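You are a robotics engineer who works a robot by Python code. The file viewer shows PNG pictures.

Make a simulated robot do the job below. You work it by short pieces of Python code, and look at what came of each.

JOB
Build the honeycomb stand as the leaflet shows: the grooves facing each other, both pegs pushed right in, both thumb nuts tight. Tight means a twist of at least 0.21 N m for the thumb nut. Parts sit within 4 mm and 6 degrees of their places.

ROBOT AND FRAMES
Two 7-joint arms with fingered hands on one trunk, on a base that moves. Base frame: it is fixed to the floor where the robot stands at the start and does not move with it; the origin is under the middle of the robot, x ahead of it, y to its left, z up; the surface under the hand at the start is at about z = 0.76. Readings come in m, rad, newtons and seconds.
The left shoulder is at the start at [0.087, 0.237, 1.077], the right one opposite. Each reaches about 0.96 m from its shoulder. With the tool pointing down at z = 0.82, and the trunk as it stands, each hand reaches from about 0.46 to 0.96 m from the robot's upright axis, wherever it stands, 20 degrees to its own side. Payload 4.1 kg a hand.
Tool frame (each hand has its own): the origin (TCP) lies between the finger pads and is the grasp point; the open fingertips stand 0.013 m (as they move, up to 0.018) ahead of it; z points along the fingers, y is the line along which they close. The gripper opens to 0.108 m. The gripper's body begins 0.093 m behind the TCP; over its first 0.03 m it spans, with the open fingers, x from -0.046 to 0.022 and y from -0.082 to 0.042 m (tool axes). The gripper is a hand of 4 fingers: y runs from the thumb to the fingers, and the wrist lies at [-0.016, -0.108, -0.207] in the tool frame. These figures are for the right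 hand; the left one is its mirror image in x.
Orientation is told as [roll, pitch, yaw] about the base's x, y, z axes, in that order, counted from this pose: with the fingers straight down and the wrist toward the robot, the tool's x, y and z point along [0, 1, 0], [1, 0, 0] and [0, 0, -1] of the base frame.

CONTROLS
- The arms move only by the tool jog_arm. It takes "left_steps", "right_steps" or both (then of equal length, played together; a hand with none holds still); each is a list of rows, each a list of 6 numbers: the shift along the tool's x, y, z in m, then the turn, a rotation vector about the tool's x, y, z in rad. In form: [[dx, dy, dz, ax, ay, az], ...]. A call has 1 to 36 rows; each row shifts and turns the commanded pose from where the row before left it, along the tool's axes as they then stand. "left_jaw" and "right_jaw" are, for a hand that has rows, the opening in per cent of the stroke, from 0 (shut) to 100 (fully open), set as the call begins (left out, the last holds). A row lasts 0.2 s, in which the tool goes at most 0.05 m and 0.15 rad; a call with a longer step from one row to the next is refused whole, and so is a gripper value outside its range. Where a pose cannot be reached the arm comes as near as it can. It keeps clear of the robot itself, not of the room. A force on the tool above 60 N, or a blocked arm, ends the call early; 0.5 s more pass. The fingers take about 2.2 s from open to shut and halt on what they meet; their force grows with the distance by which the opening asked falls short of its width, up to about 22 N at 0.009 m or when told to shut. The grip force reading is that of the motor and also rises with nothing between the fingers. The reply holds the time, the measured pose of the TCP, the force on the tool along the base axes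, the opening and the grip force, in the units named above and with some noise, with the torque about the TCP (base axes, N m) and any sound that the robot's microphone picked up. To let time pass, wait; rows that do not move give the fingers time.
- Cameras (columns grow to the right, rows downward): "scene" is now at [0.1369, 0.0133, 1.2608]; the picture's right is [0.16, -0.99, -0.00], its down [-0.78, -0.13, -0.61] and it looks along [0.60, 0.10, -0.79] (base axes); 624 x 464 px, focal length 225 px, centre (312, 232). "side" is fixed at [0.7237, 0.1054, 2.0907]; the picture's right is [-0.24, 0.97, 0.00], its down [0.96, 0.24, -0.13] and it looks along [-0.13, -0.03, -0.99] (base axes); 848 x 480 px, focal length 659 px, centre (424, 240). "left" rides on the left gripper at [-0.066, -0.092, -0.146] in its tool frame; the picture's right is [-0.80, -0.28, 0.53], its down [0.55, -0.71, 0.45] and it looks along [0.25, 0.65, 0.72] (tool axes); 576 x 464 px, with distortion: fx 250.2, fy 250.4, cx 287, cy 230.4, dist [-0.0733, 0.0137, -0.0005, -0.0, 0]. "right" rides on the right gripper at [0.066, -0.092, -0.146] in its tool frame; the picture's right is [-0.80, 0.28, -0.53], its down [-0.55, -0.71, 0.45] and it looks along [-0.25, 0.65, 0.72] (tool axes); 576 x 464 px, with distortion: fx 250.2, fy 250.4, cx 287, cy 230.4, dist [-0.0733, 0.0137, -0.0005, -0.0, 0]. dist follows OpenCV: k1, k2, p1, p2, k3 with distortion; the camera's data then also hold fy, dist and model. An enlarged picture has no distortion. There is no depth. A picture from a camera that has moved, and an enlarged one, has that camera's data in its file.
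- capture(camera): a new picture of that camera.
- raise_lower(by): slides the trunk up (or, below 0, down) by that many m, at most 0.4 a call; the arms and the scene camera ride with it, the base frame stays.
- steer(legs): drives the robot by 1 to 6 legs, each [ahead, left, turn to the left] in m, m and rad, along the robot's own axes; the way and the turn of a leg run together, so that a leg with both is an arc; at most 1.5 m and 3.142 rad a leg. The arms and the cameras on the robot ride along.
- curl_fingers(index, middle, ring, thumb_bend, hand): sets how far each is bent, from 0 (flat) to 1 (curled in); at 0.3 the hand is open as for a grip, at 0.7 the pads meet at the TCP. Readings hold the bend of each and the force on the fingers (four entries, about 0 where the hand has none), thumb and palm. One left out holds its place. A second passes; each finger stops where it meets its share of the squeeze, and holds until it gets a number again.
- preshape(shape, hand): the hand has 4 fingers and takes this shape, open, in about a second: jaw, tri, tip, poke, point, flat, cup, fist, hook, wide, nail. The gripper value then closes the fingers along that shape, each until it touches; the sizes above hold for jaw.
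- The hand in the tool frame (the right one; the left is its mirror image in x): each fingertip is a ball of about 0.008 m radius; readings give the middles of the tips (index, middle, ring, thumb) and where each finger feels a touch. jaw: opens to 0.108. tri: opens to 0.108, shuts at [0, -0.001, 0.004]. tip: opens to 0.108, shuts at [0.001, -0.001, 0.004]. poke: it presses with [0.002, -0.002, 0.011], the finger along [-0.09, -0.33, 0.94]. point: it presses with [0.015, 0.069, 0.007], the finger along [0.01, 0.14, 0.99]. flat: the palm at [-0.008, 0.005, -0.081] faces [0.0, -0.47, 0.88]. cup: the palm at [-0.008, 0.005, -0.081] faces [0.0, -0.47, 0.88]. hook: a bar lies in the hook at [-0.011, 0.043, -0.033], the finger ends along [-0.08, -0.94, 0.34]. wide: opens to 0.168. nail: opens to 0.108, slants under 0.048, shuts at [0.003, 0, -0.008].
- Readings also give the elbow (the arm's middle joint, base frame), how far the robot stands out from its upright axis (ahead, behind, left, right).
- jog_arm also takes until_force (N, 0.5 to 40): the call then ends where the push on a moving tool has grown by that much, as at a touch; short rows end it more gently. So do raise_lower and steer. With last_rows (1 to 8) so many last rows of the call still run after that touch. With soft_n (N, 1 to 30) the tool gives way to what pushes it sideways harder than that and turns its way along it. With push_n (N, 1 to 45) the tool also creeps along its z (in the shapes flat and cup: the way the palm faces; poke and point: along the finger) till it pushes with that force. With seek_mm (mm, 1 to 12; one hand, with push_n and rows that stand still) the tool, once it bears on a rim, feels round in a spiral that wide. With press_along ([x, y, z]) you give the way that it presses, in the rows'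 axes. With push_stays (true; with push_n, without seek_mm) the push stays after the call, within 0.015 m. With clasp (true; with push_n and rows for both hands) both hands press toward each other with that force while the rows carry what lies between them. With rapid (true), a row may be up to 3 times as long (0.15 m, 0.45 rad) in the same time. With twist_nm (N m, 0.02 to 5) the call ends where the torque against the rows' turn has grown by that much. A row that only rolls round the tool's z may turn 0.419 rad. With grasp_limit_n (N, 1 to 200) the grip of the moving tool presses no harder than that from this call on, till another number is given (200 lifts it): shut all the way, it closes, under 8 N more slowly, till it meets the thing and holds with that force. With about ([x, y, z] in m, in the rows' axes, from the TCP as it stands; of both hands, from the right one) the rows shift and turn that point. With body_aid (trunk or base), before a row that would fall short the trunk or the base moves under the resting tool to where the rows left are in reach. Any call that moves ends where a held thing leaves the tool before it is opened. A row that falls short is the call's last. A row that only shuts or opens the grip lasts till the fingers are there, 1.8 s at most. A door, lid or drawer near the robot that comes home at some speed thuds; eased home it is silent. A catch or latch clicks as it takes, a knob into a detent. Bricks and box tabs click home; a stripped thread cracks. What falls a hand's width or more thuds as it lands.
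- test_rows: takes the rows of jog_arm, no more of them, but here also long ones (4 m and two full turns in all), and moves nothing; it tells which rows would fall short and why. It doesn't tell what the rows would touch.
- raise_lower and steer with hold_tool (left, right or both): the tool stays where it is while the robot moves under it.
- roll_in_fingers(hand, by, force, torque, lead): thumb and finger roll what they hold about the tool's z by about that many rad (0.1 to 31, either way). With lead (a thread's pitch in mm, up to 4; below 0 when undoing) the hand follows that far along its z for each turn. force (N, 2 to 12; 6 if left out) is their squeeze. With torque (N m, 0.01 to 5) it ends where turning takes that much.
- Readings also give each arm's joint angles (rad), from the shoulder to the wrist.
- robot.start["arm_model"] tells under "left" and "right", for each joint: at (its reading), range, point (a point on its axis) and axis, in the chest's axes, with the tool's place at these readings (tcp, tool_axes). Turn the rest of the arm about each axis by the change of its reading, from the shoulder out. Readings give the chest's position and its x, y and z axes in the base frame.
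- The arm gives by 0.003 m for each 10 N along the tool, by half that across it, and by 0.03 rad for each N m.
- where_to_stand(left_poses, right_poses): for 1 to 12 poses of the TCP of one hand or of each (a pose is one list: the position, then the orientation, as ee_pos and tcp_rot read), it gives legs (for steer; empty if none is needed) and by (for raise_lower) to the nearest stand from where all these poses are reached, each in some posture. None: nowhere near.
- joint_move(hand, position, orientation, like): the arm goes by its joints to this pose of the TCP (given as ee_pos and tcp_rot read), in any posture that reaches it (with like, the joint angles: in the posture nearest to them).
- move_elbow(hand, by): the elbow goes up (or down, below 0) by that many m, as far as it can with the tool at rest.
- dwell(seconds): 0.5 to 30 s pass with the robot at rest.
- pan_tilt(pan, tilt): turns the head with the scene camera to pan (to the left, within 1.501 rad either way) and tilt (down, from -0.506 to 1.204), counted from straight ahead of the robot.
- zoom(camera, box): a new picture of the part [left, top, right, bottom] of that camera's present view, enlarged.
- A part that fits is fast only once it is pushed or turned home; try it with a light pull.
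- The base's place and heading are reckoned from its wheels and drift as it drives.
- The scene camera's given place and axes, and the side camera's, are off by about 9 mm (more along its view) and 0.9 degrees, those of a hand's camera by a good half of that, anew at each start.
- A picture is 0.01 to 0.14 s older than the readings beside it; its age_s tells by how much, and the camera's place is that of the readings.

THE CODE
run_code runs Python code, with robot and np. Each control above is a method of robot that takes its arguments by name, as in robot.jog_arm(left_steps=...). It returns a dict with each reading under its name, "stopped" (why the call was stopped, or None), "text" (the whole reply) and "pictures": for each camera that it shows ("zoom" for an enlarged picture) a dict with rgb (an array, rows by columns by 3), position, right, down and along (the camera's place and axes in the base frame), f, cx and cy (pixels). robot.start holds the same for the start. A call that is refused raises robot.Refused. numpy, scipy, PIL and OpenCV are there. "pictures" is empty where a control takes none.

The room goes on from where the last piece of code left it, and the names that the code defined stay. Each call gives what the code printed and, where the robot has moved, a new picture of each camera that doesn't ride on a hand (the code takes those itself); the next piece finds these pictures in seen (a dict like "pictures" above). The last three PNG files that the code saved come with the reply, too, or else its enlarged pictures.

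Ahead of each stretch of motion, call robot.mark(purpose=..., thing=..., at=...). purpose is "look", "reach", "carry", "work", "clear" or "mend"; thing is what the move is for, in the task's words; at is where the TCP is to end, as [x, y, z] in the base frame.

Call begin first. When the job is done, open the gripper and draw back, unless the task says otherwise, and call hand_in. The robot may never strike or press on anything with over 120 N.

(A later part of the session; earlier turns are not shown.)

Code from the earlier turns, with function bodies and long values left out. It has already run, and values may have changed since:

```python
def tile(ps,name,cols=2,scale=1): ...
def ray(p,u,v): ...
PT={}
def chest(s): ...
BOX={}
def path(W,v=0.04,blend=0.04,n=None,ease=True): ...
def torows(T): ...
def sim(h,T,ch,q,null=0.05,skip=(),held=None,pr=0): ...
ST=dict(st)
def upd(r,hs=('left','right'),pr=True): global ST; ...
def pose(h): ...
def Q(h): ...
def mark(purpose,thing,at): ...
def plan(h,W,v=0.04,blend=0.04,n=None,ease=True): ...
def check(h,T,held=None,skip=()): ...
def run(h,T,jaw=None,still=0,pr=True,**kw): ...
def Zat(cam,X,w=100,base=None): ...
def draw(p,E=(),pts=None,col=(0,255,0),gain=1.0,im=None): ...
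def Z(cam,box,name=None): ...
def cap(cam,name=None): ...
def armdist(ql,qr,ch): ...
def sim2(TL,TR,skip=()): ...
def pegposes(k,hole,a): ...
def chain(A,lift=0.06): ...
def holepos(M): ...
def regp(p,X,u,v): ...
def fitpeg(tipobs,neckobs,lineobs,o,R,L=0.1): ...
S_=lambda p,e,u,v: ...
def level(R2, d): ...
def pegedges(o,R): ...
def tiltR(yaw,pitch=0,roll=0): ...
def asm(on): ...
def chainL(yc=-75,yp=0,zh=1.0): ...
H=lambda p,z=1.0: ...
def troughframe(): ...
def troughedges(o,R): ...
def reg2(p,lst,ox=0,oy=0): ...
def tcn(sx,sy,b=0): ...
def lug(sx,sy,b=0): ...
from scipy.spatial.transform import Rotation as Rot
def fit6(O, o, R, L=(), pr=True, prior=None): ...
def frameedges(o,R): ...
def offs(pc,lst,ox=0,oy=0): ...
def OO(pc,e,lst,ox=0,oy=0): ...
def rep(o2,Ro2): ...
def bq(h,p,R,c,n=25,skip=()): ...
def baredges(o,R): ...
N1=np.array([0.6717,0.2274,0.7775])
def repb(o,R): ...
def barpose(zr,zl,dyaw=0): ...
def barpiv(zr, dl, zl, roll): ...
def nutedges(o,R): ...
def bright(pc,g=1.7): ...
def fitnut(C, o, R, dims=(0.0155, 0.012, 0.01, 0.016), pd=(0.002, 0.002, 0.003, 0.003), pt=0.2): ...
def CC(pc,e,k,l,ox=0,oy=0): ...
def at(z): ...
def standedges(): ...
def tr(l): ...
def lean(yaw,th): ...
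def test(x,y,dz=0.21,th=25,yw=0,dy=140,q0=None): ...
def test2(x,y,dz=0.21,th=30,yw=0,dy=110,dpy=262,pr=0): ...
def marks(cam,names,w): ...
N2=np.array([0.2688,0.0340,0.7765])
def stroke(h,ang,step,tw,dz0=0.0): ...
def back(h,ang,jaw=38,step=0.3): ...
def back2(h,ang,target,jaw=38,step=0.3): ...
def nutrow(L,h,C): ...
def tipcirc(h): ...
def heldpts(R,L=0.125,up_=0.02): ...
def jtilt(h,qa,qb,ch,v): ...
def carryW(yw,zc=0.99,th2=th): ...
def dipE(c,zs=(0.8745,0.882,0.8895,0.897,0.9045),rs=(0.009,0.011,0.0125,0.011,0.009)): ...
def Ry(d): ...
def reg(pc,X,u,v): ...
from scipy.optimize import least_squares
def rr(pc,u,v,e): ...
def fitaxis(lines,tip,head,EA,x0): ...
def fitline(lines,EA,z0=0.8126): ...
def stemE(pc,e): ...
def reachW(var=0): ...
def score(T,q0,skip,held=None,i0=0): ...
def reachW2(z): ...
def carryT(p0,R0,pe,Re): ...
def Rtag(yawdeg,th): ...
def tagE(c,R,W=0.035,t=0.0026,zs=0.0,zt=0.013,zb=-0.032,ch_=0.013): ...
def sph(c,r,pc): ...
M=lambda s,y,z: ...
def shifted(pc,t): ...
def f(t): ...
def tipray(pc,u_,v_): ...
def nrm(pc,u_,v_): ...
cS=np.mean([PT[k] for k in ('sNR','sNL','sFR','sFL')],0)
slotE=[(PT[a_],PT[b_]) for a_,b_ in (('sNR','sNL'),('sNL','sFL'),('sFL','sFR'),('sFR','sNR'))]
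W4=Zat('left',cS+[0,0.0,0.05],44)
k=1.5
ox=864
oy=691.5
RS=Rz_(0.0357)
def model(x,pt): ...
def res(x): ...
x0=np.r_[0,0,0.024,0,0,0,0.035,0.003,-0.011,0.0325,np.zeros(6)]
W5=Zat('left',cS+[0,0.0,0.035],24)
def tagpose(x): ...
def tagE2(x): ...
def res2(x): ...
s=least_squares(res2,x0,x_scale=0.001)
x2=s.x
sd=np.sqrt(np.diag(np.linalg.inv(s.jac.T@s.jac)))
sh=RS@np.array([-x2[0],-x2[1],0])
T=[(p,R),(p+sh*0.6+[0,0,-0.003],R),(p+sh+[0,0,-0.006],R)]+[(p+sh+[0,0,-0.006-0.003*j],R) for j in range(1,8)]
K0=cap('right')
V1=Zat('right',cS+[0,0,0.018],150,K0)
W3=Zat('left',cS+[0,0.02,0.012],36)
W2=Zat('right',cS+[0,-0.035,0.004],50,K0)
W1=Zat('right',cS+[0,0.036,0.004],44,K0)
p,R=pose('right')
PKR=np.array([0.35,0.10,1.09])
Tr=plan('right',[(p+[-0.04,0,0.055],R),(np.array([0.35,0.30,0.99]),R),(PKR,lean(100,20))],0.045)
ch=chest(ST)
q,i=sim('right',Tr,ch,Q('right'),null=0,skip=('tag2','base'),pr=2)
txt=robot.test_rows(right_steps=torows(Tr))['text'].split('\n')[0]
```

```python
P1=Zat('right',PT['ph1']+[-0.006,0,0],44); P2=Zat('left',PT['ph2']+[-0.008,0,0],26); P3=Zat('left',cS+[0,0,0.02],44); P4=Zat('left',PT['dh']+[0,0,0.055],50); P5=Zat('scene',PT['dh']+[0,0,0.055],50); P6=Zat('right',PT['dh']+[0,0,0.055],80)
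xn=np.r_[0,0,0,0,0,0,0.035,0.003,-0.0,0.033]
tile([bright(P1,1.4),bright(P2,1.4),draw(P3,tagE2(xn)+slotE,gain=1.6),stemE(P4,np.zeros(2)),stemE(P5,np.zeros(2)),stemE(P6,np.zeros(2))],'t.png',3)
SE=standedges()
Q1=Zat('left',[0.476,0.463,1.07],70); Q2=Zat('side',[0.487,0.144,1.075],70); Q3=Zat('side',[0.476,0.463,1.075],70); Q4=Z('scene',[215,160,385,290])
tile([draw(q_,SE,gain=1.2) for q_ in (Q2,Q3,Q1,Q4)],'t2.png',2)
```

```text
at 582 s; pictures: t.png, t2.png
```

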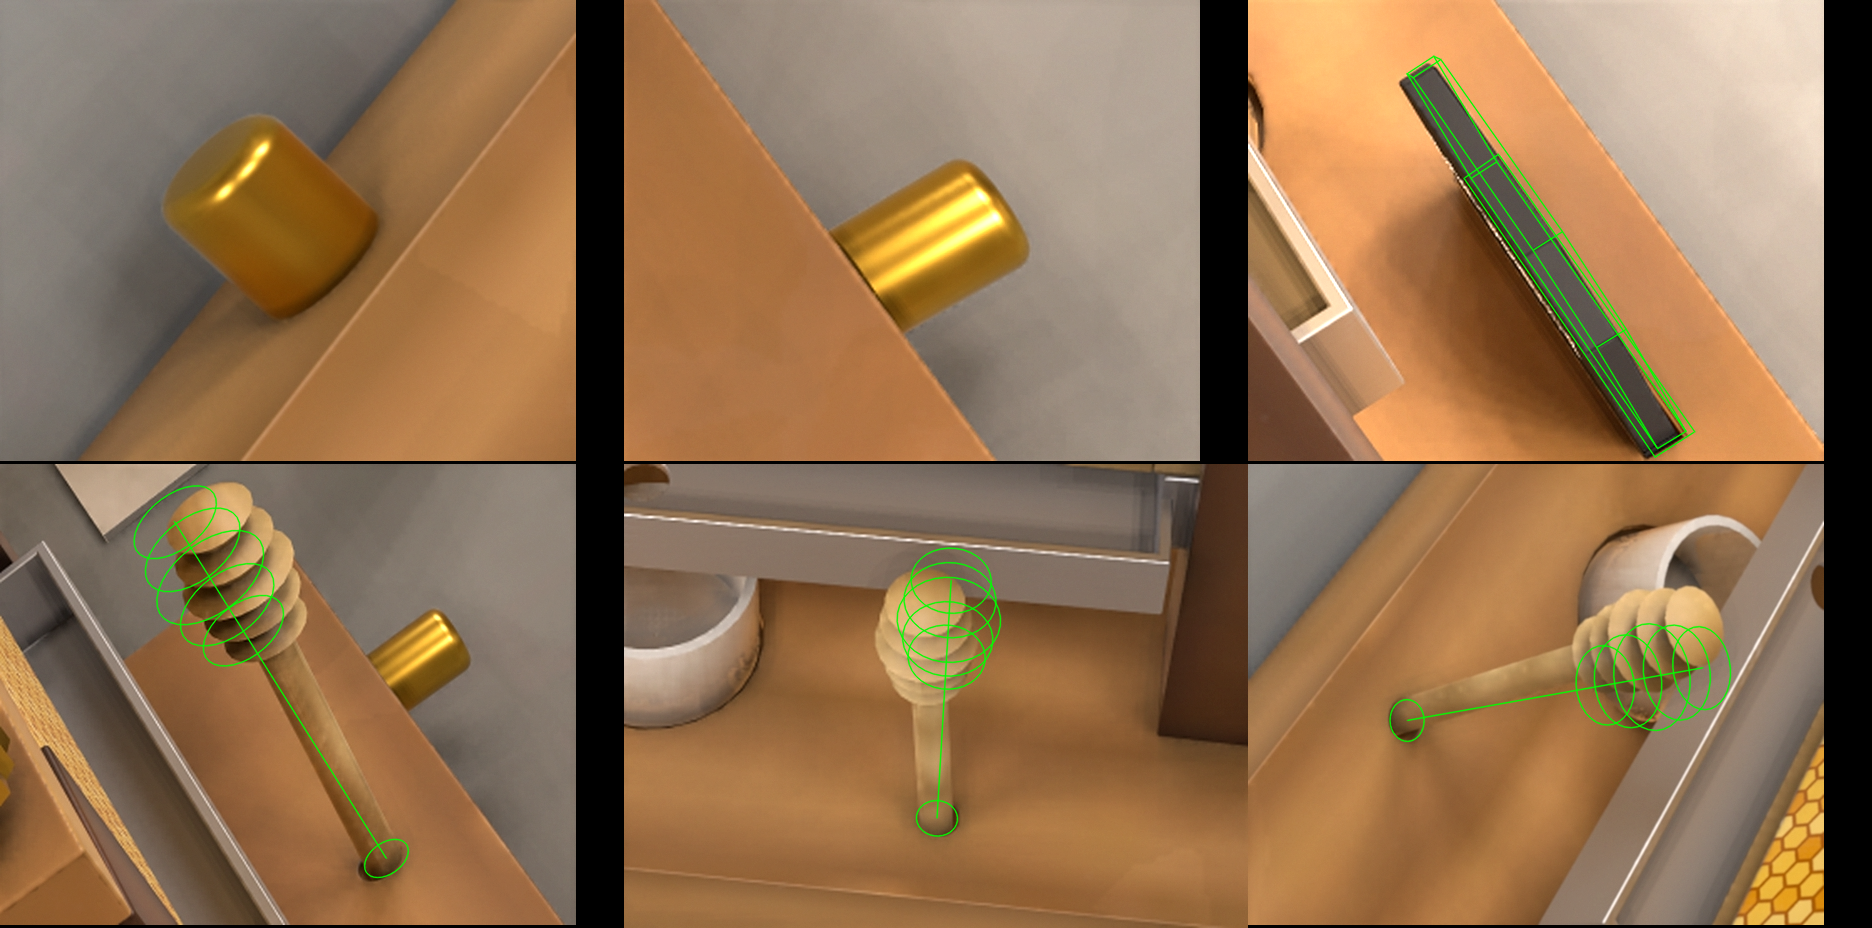

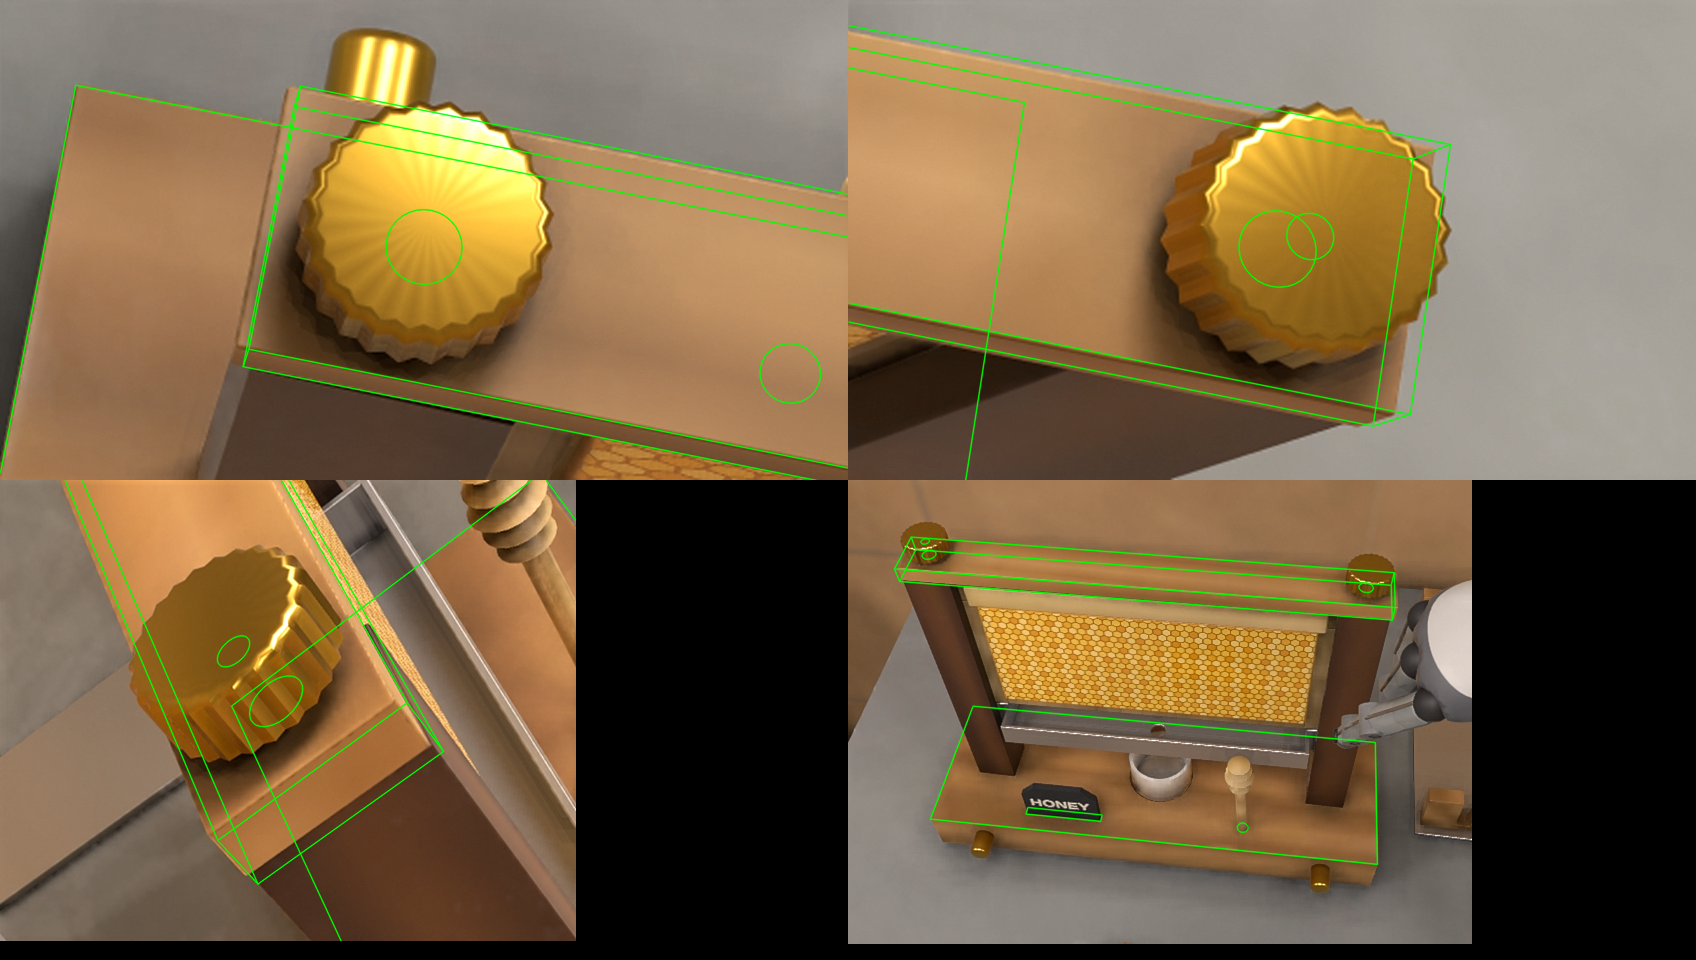

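```python
U1=Zat('left',PT['dh'],16); U2=Zat('scene',PT['dh'],16); U3=Zat('right',PT['dh'],20)
U4=Zat('left',PT['dh']+[-0.005,0.004,0.10],22); U5=Zat('scene',PT['dh']+[-0.005,0.004,0.10],22); U6=Zat('right',PT['dh']+[-0.005,0.004,0.10],34)
tile([bright(q_,1.3) for q_ in (U1,U2,U3,U4,U5,U6)],'t.png',3)
```

```text
at 582 s; pictures: t.png
```

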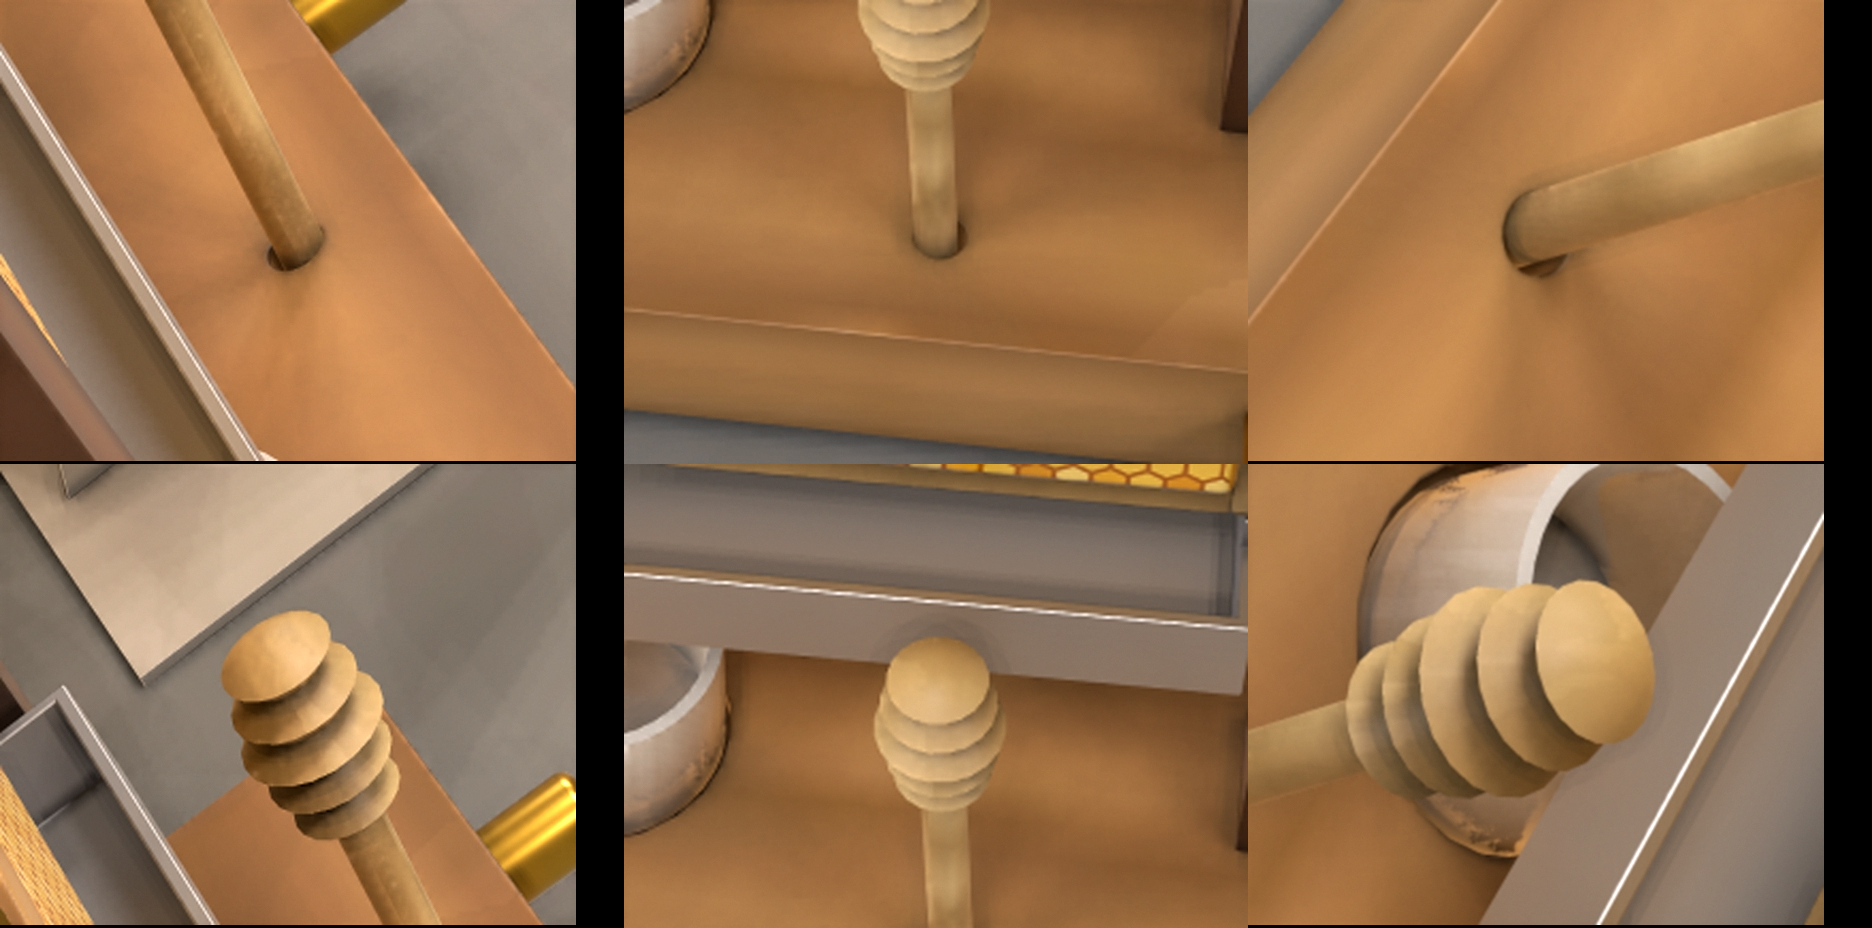

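```python
e1=reg(U3,PT['dh'],1537-1248,234); e2=reg(U1,PT['dh'],296,247); e3=reg(U2,PT['dh'],939-624,236)
EA={'right':e1/U3['f'],'left':e2/U1['f'],'scene':e3/U2['f']}; print(e1,e2,e3)
def trc(l): return tr([(pc,u_+EA[pc['cam']][0]*pc['f'],v_+EA[pc['cam']][1]*pc['f']) for pc,u_,v_ in l])
top=trc([(U4,276,656-464),(U5,938-624,681-464),(U6,1596-1248,661-464)]); print(top,((top[0]-PT['dh'])*1000).round(1))
xl=fitline([(U1,297,240),(U1,172,0),(U2,935-624,230),(U2,929-624,100),(U3,1560-1248,218),(U3,1820-1248,140),(U4,276,192),(U5,314,217),(U6,348,197)],EA)
zt=top[0][2]-0.8126; L=0.1277+0.0162+0.0035
for nm,z in (('end',zt+0.0035-L),('mid',zt+0.0035-L/2),('com',zt+0.0035-L+0.098),('top',zt)):
    o_=xl[:2]-PT['dh'][:2]+xl[2:]*z; print(nm,round(z*1000,1),(o_*1000).round(1),round(np.linalg.norm(o_)*1000,1))
print('tilt',np.degrees(np.linalg.norm(xl[2:])))
```

```text
[2.5794 2.673 ] [ 5.7841 -5.6908] [-2.3432  0.0104]
(array([0.4275, 0.2228, 0.9223]), [0.2, 0.2, 0.2]) [ -7.5   5.7 109.7]
res [-0.   0.3 -0.  -0.1  0.2 -0.1 -0.2  0.   0. ]
at top [-0.6  0.7] tilt [-3.54  2.54]
end -34.2 [ 1.5 -0.8] 1.7
mid 39.5 [-3.1  2.5] 4.0
com 63.8 [-4.6  3.5] 5.8
top 109.7 [-7.4  5.6] 9.3
tilt 4.354306436086223
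at 582 s; pictures: none, as the robot has not moved
```

```python
print(ST['right_fingertips'])
Rn=lean(96,25); tI2=np.array(ST['right_fingertips'][0])+[-0.0009,-0.0025,0.0004]
zc=0.918; hnow=PT['dh'][:2]+[-0.0071,0.0054]; htar=PT['dh'][:2]+[0.0028,-0.0024]; dv=(htar-hnow)/np.linalg.norm(htar-hnow); dv3=np.r_[dv,0]
pS=np.r_[hnow-dv*0.028,zc]-Rn@tI2; pE=np.r_[htar-dv*0.0205,zc]-Rn@tI2; print(pS,pE)
Tn=plan('right',[(np.array([0.37,0.175,1.0]),lean(97,24)),(pS+[-0.010,0.004,0.025],Rn),(pS,Rn)],0.035,0.025)
Tn2=path([Tn[-1],(pE,Rn)],n=5,ease=False)
BOX['dipper']=(np.array([0.431,0.22,0.87]),np.array([0.016,0.016,0.056]))+tuple(BOX['dipper'][2:])
check('right',Tn+Tn2[1:],skip=('dipper',))
for nm,X in (('thumb',ST['right_fingertips'][3]),('midPIP',[-0.009,0.03,-0.028]),('ringPIP',[-0.028,0.03,-0.033])): print(nm,(pS+Rn@X).round(3),(pE+Rn@X).round(3))
```

```text
[[0.0003, 0.0547, 0.0041], [-0.0087, -0.0044, -0.0508], [-0.0271, -0.0083, -0.0606], [-0.0071, -0.0545, 0.0033]]
[0.409  0.1877 0.9218] [0.4248 0.1752 0.9218]
sim {'n': 14, 'bad': [], 'clear': (0.022, 'comb', 20, 13), 'margin': 0.1, 'held': (9,)} [ 1.56  0.76 -2.16  2.04 -0.17 -0.36  1.13]
test: every row is in reach
thumb [0.422 0.134 0.922] [0.438 0.122 0.922]
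midPIP [0.402 0.217 0.951] [0.418 0.205 0.951]
ringPIP [0.417 0.219 0.964] [0.433 0.206 0.964]
at 582 s; pictures: scene, side
```

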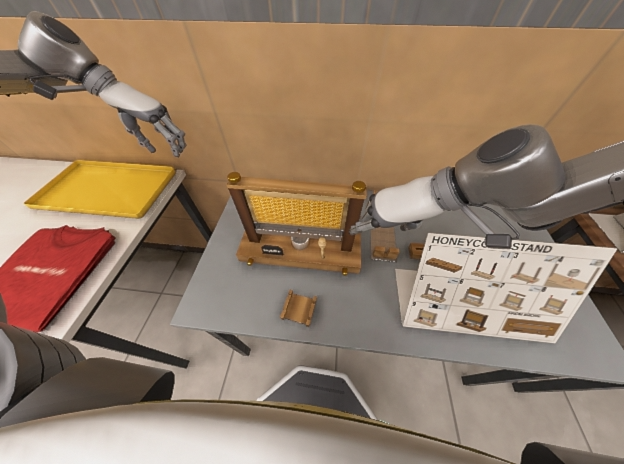

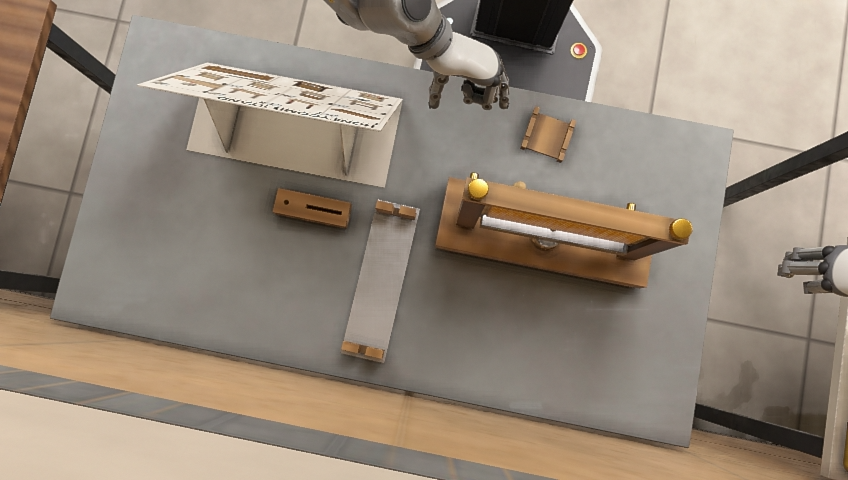

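```python
mark('mend','honey dipper',pE)
r=run('right',Tn,still=2)
def look():
    global N1,N2,N3,N4,N5,N6
    Xh=PT['dh']+[-0.004,0.004,0.10]
    N1=Zat('left',PT['dh']+[0,0,0.055],50); N2=Zat('right',Xh,64); N3=Zat('right',PT['dh']+[0,0,0.012],50); N4=Zat('scene',PT['dh']+[0,0,0.04],44)
    tp=pose('right')[0]+pose('right')[1]@tI2; print('tip',((tp-PT['dh'])*1000).round(1))
    tile([draw(q_,sph(tp,0.007,q_),gain=1.3) for q_ in (N1,N2,N3,N4)],'t.png',2,1.4)
look()
```

```text
t 584.8 stopped: None
  right [0.4067, 0.1878, 0.9204] [-0.433, 0.001, 1.675] F [0.0, -0.2, 0.2] T [0.0, 0.03, 0.03] w 0.0948 0.0 q [ 1.58  0.73 -2.18  2.1  -0.18 -0.43  1.15] elb [0.3554, -0.1989, 1.3201]
  | right joints allow a turn about the tool's z of: [2.618, -2.094]
tip [-31.4  22.9 103.9]
at 585 s; pictures: scene, side, t.png
```

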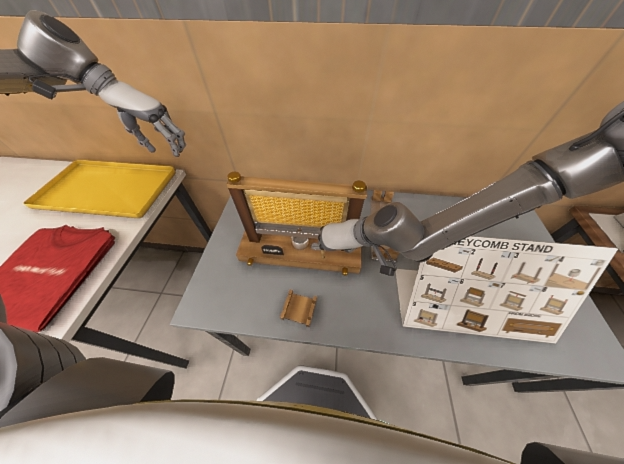

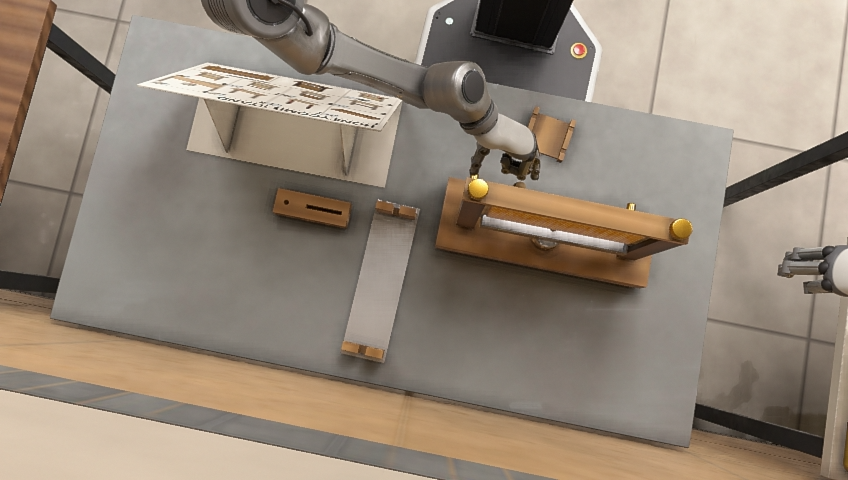

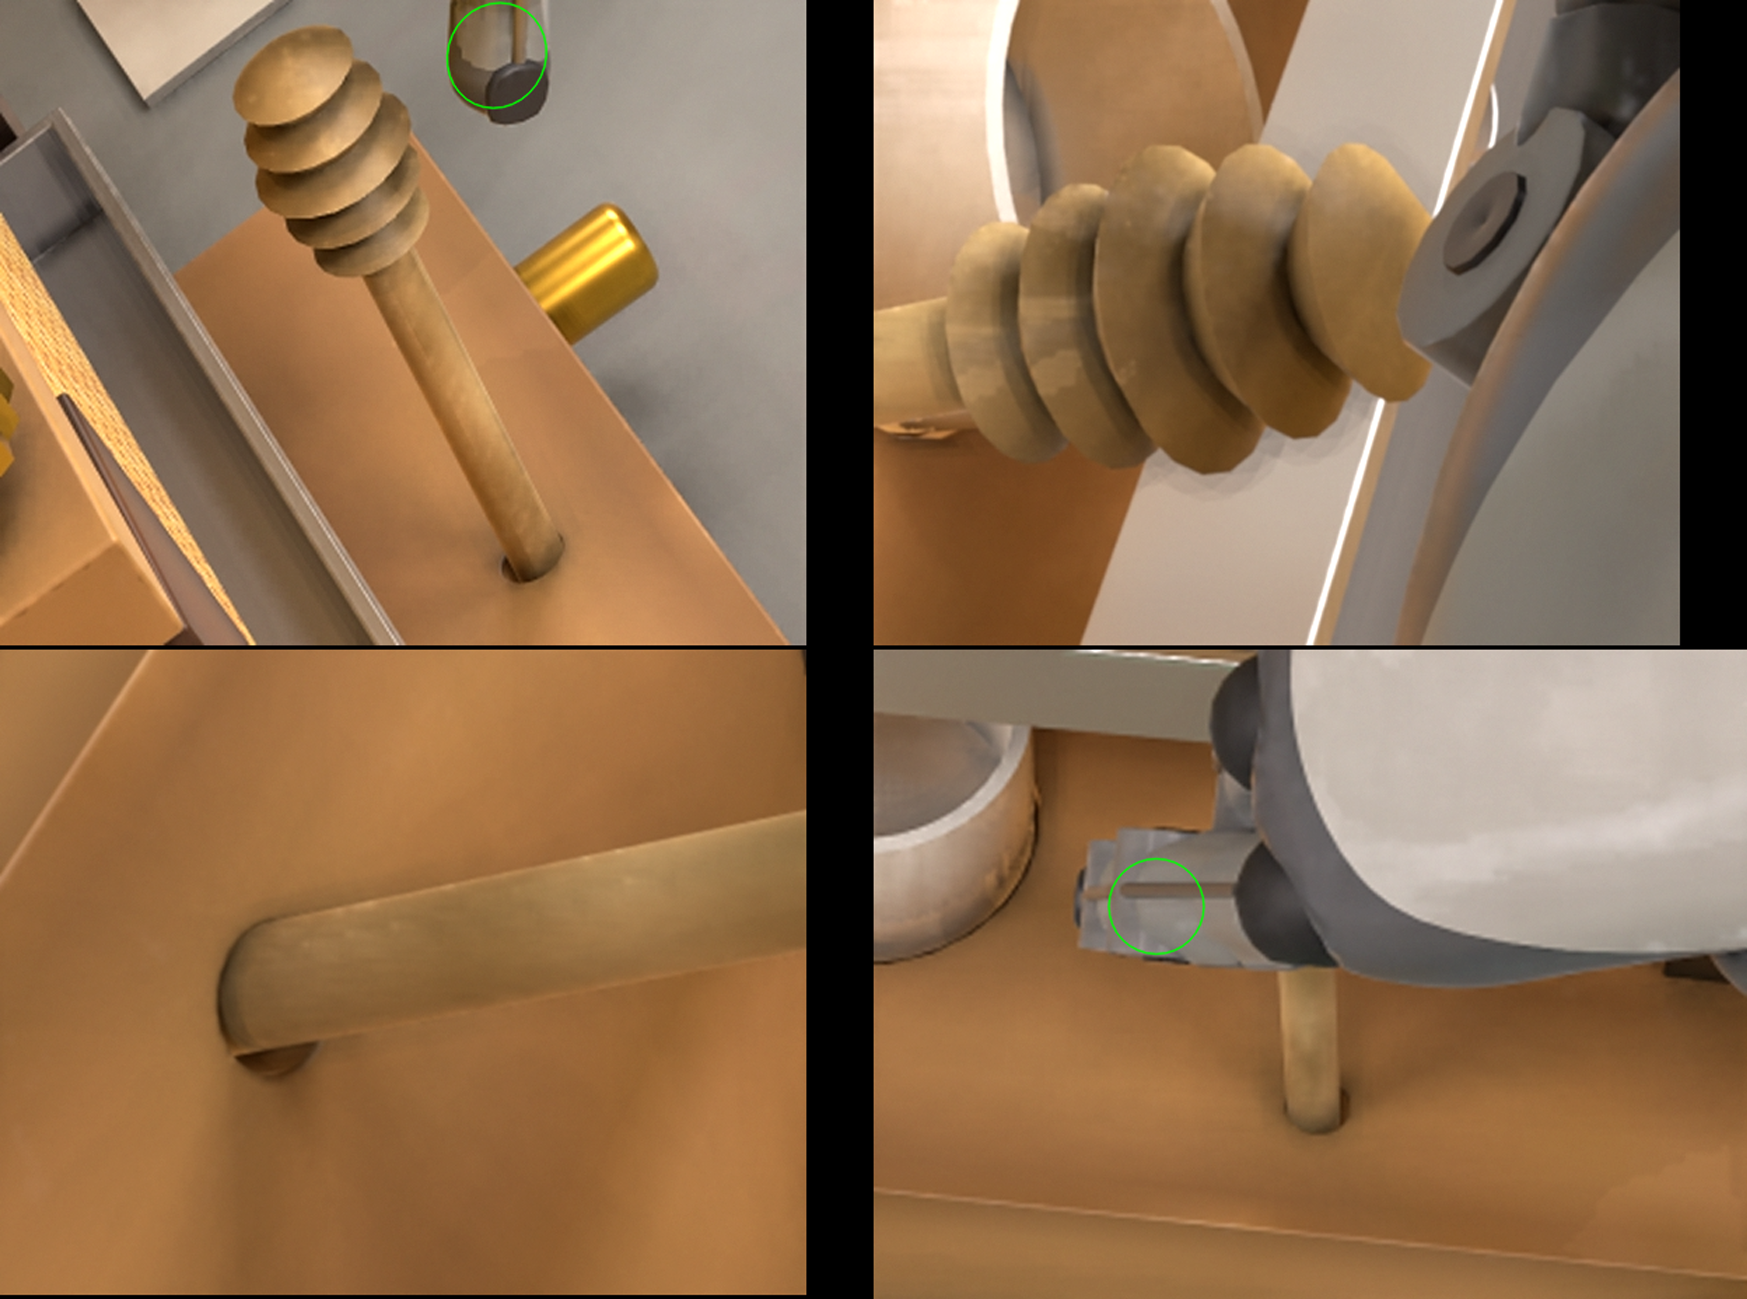

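```python
p,R=pose('right'); d=np.r_[(pE-p)[:2],0]; print(d)
T=[(p,R)]+[(p+d*f_,R) for f_ in (0.25,0.5,0.7,0.85,0.95,1.0)]
r=run('right',T,still=2); look()
```

```text
[ 0.0181 -0.0126  0.    ]
t 586.5 stopped: None
  right [0.4248, 0.1758, 0.92] [-0.433, 0.001, 1.675] F [-0.4, 0.4, -0.8] T [-0.03, 0.01, -0.01] w 0.0948 0.0 q [ 1.57  0.76 -2.17  2.04 -0.21 -0.36  1.16] elb [0.3537, -0.2065, 1.3237]
  | right joints allow a turn about the tool's z of: [2.618, -2.269]
tip [-13.3  10.9 103.5]
at 587 s; pictures: scene, side, t.png
```

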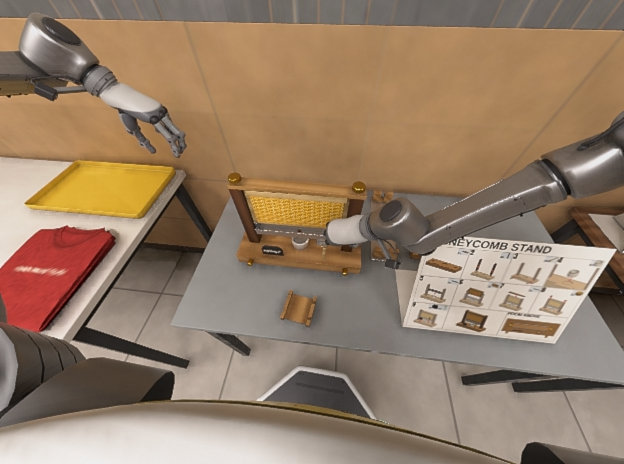

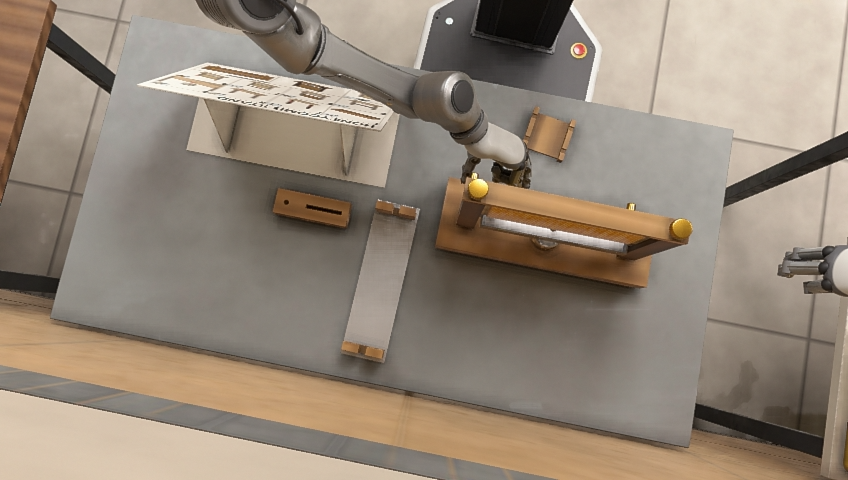

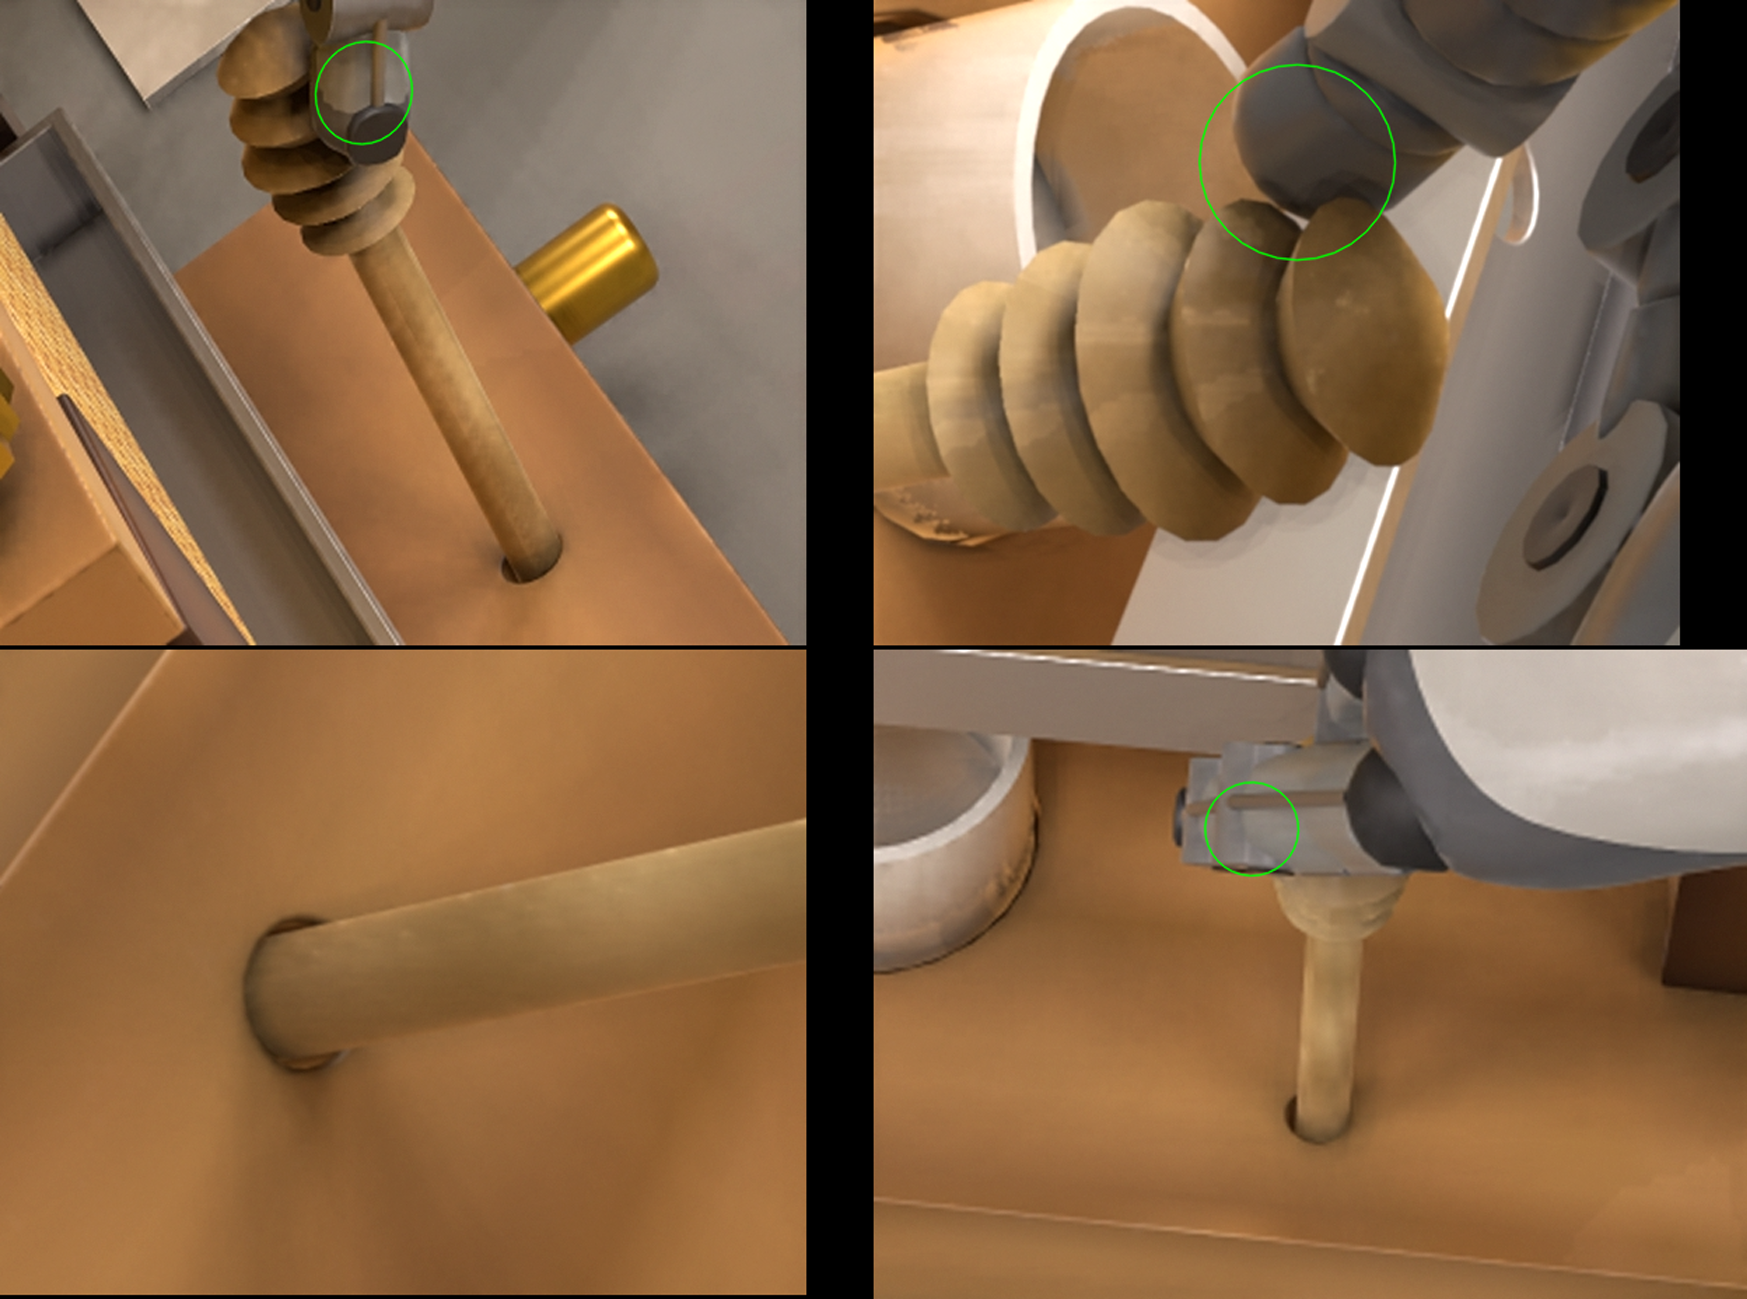

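```python
k=1.4
e1=reg(N3,PT['dh'],302/k,(993-650)/k); e2=reg(N1,PT['dh'],532/k,557/k); e3=reg(N4,PT['dh'],(1320-874)/k,(1114-650)/k)
EA={'right':e1/N3['f'],'left':e2/N1['f'],'scene':e3/N4['f']}; print(e1,e2,e3)
xl=fitline([(N3,340/k,(986-650)/k),(N3,800/k,(890-650)/k),(N2,(1365-874)/k,332/k),(N2,(1178-874)/k,370/k),(N1,535/k,552/k),(N1,378/k,245/k),(N1,358/k,211/k),(N4,(1326-874)/k,(1105-650)/k),(N4,(1334-874)/k,(945-650)/k)],EA)
print('head at 105',((xl[:2]-PT['dh'][:2]+xl[2:]*0.105)*1000).round(1))
X=trc([(N2,(1328-874)/k,125/k),(N1,360/k,100/k)]); print('tip',((X[0]-PT['dh'])*1000).round(1),X[1])
```

```text
[-1.862   0.6727] [ 6.2179 -4.1745] [-5.2118  0.7226]
res [-0.2 -0.1 -0.2 -0.2 -0.  -0.4 -0.1 -0.1  0.4]
at top [-0.8 -0.9] tilt [-3.33 -0.4 ]
head at 105 [-6.9 -1.6]
tip [-13.7  14.1 105. ] [0.1, 0.1]
at 587 s; pictures: none, as the robot has not moved
```

```python
p,R=pose('right'); t0=np.array([-13.7,14.1])
W=[(p+np.r_[(np.array(w)-t0)/1000,0],R) for w in ((-20,14),(-26.5,7),(-26,1.8),(-22,1.2),(-19,1.0),(-16.5,1.0),(-15.0,1.0))]
mark('mend','honey dipper',W[-1][0])
r=run('right',[(p,R)]+W,still=2); tI2=tI2+[0,0.003,0]; look()
```

```text
t 588.4 stopped: None
  right [0.4255, 0.163, 0.9224] [-0.433, 0.001, 1.675] F [-0.9, -0.2, 0.3] T [0.0, 0.01, -0.04] w 0.0948 0.0 q [ 1.56  0.79 -2.17  2.06 -0.22 -0.35  1.14] elb [0.3492, -0.2187, 1.325]
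  | right joints allow a turn about the tool's z of: [2.618, -2.443]
tip [-12.9   1.  105.9]
at 588 s; pictures: scene, side, t.png
```

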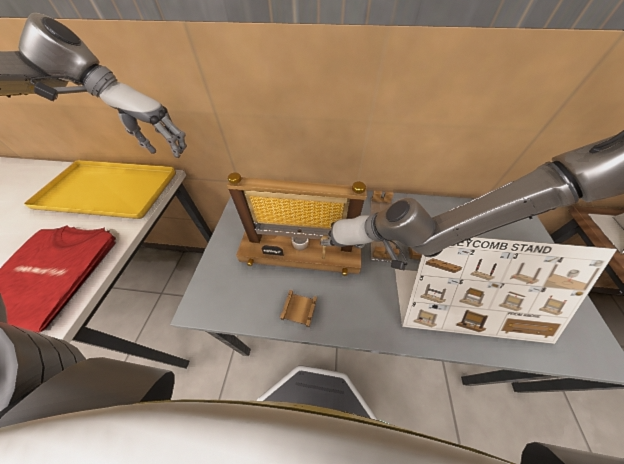

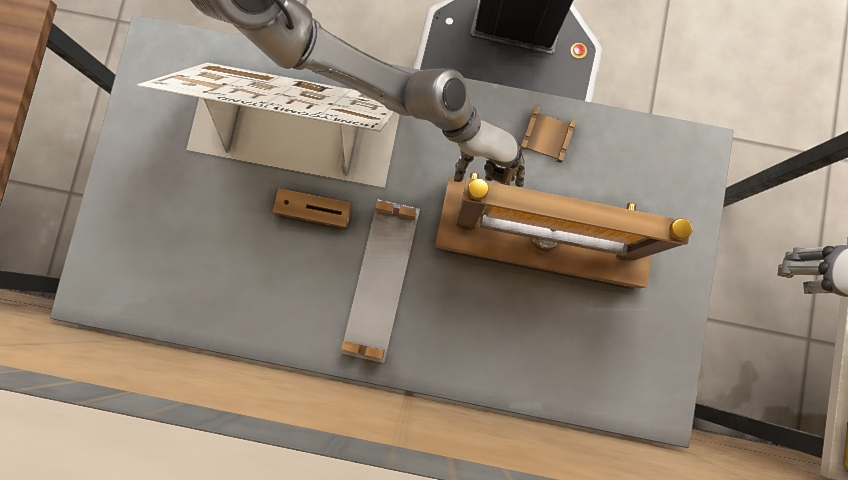

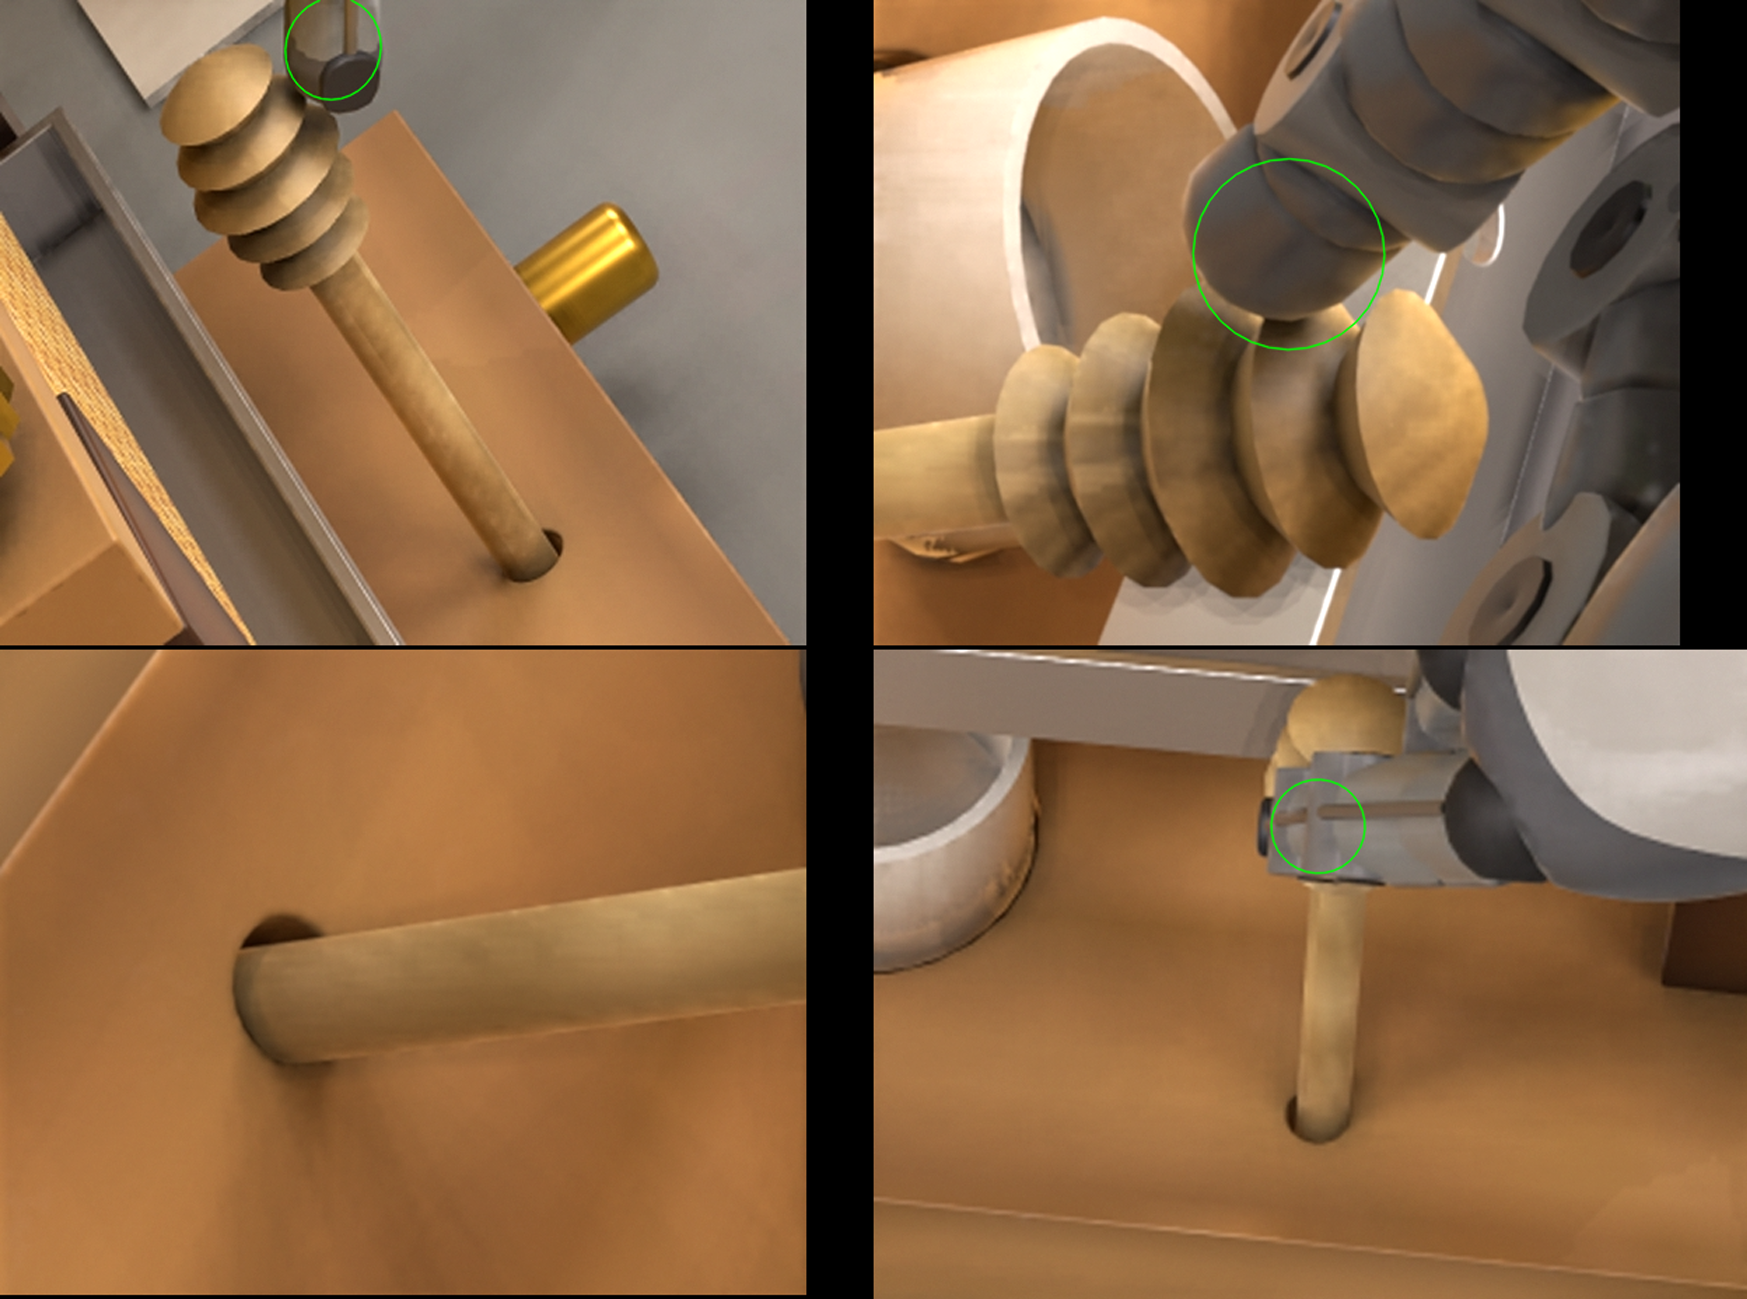

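```python
e1=reg(N3,PT['dh'],289/k,(988-650)/k); e2=reg(N1,PT['dh'],533/k,555/k); e3=reg(N4,PT['dh'],(1319-874)/k,(1114-650)/k)
EA={'right':e1/N3['f'],'left':e2/N1['f'],'scene':e3/N4['f']}; print(e1,e2,e3)
xl=fitline([(N3,340/k,(997-650)/k),(N3,800/k,(934-650)/k),(N2,(1422-874)/k,415/k),(N2,(1230-874)/k,443/k),(N1,528/k,556/k),(N1,333/k,272/k),(N1,217/k,95/k),(N4,(1326-874)/k,(1105-650)/k),(N4,(1336-874)/k,(890-650)/k),(N4,(1346-874)/k,(725-650)/k)],EA)
for nm,z in (('end',-0.034),('mid',0.0395),('com',0.064),('top',0.11)):
    o_=xl[:2]-PT['dh'][:2]+xl[2:]*z; print(nm,(o_*1000).round(1),round(np.linalg.norm(o_)*1000,1))
```

```text
[3.0752 6.5087] [ 5.4043 -3.1999] [-4.1348  1.0083]
res [ 0.   0.2 -0.1 -0.3 -0.   0.2 -0.3 -0.1  0.2  0.1]
at top [ 0.8 -0.9] tilt [1.45 0.31]
end [-0.1 -1.1] 1.1
mid [ 1.8 -0.7] 1.9
com [ 2.4 -0.6] 2.5
top [ 3.6 -0.3] 3.6
at 588 s; pictures: none, as the robot has not moved
```

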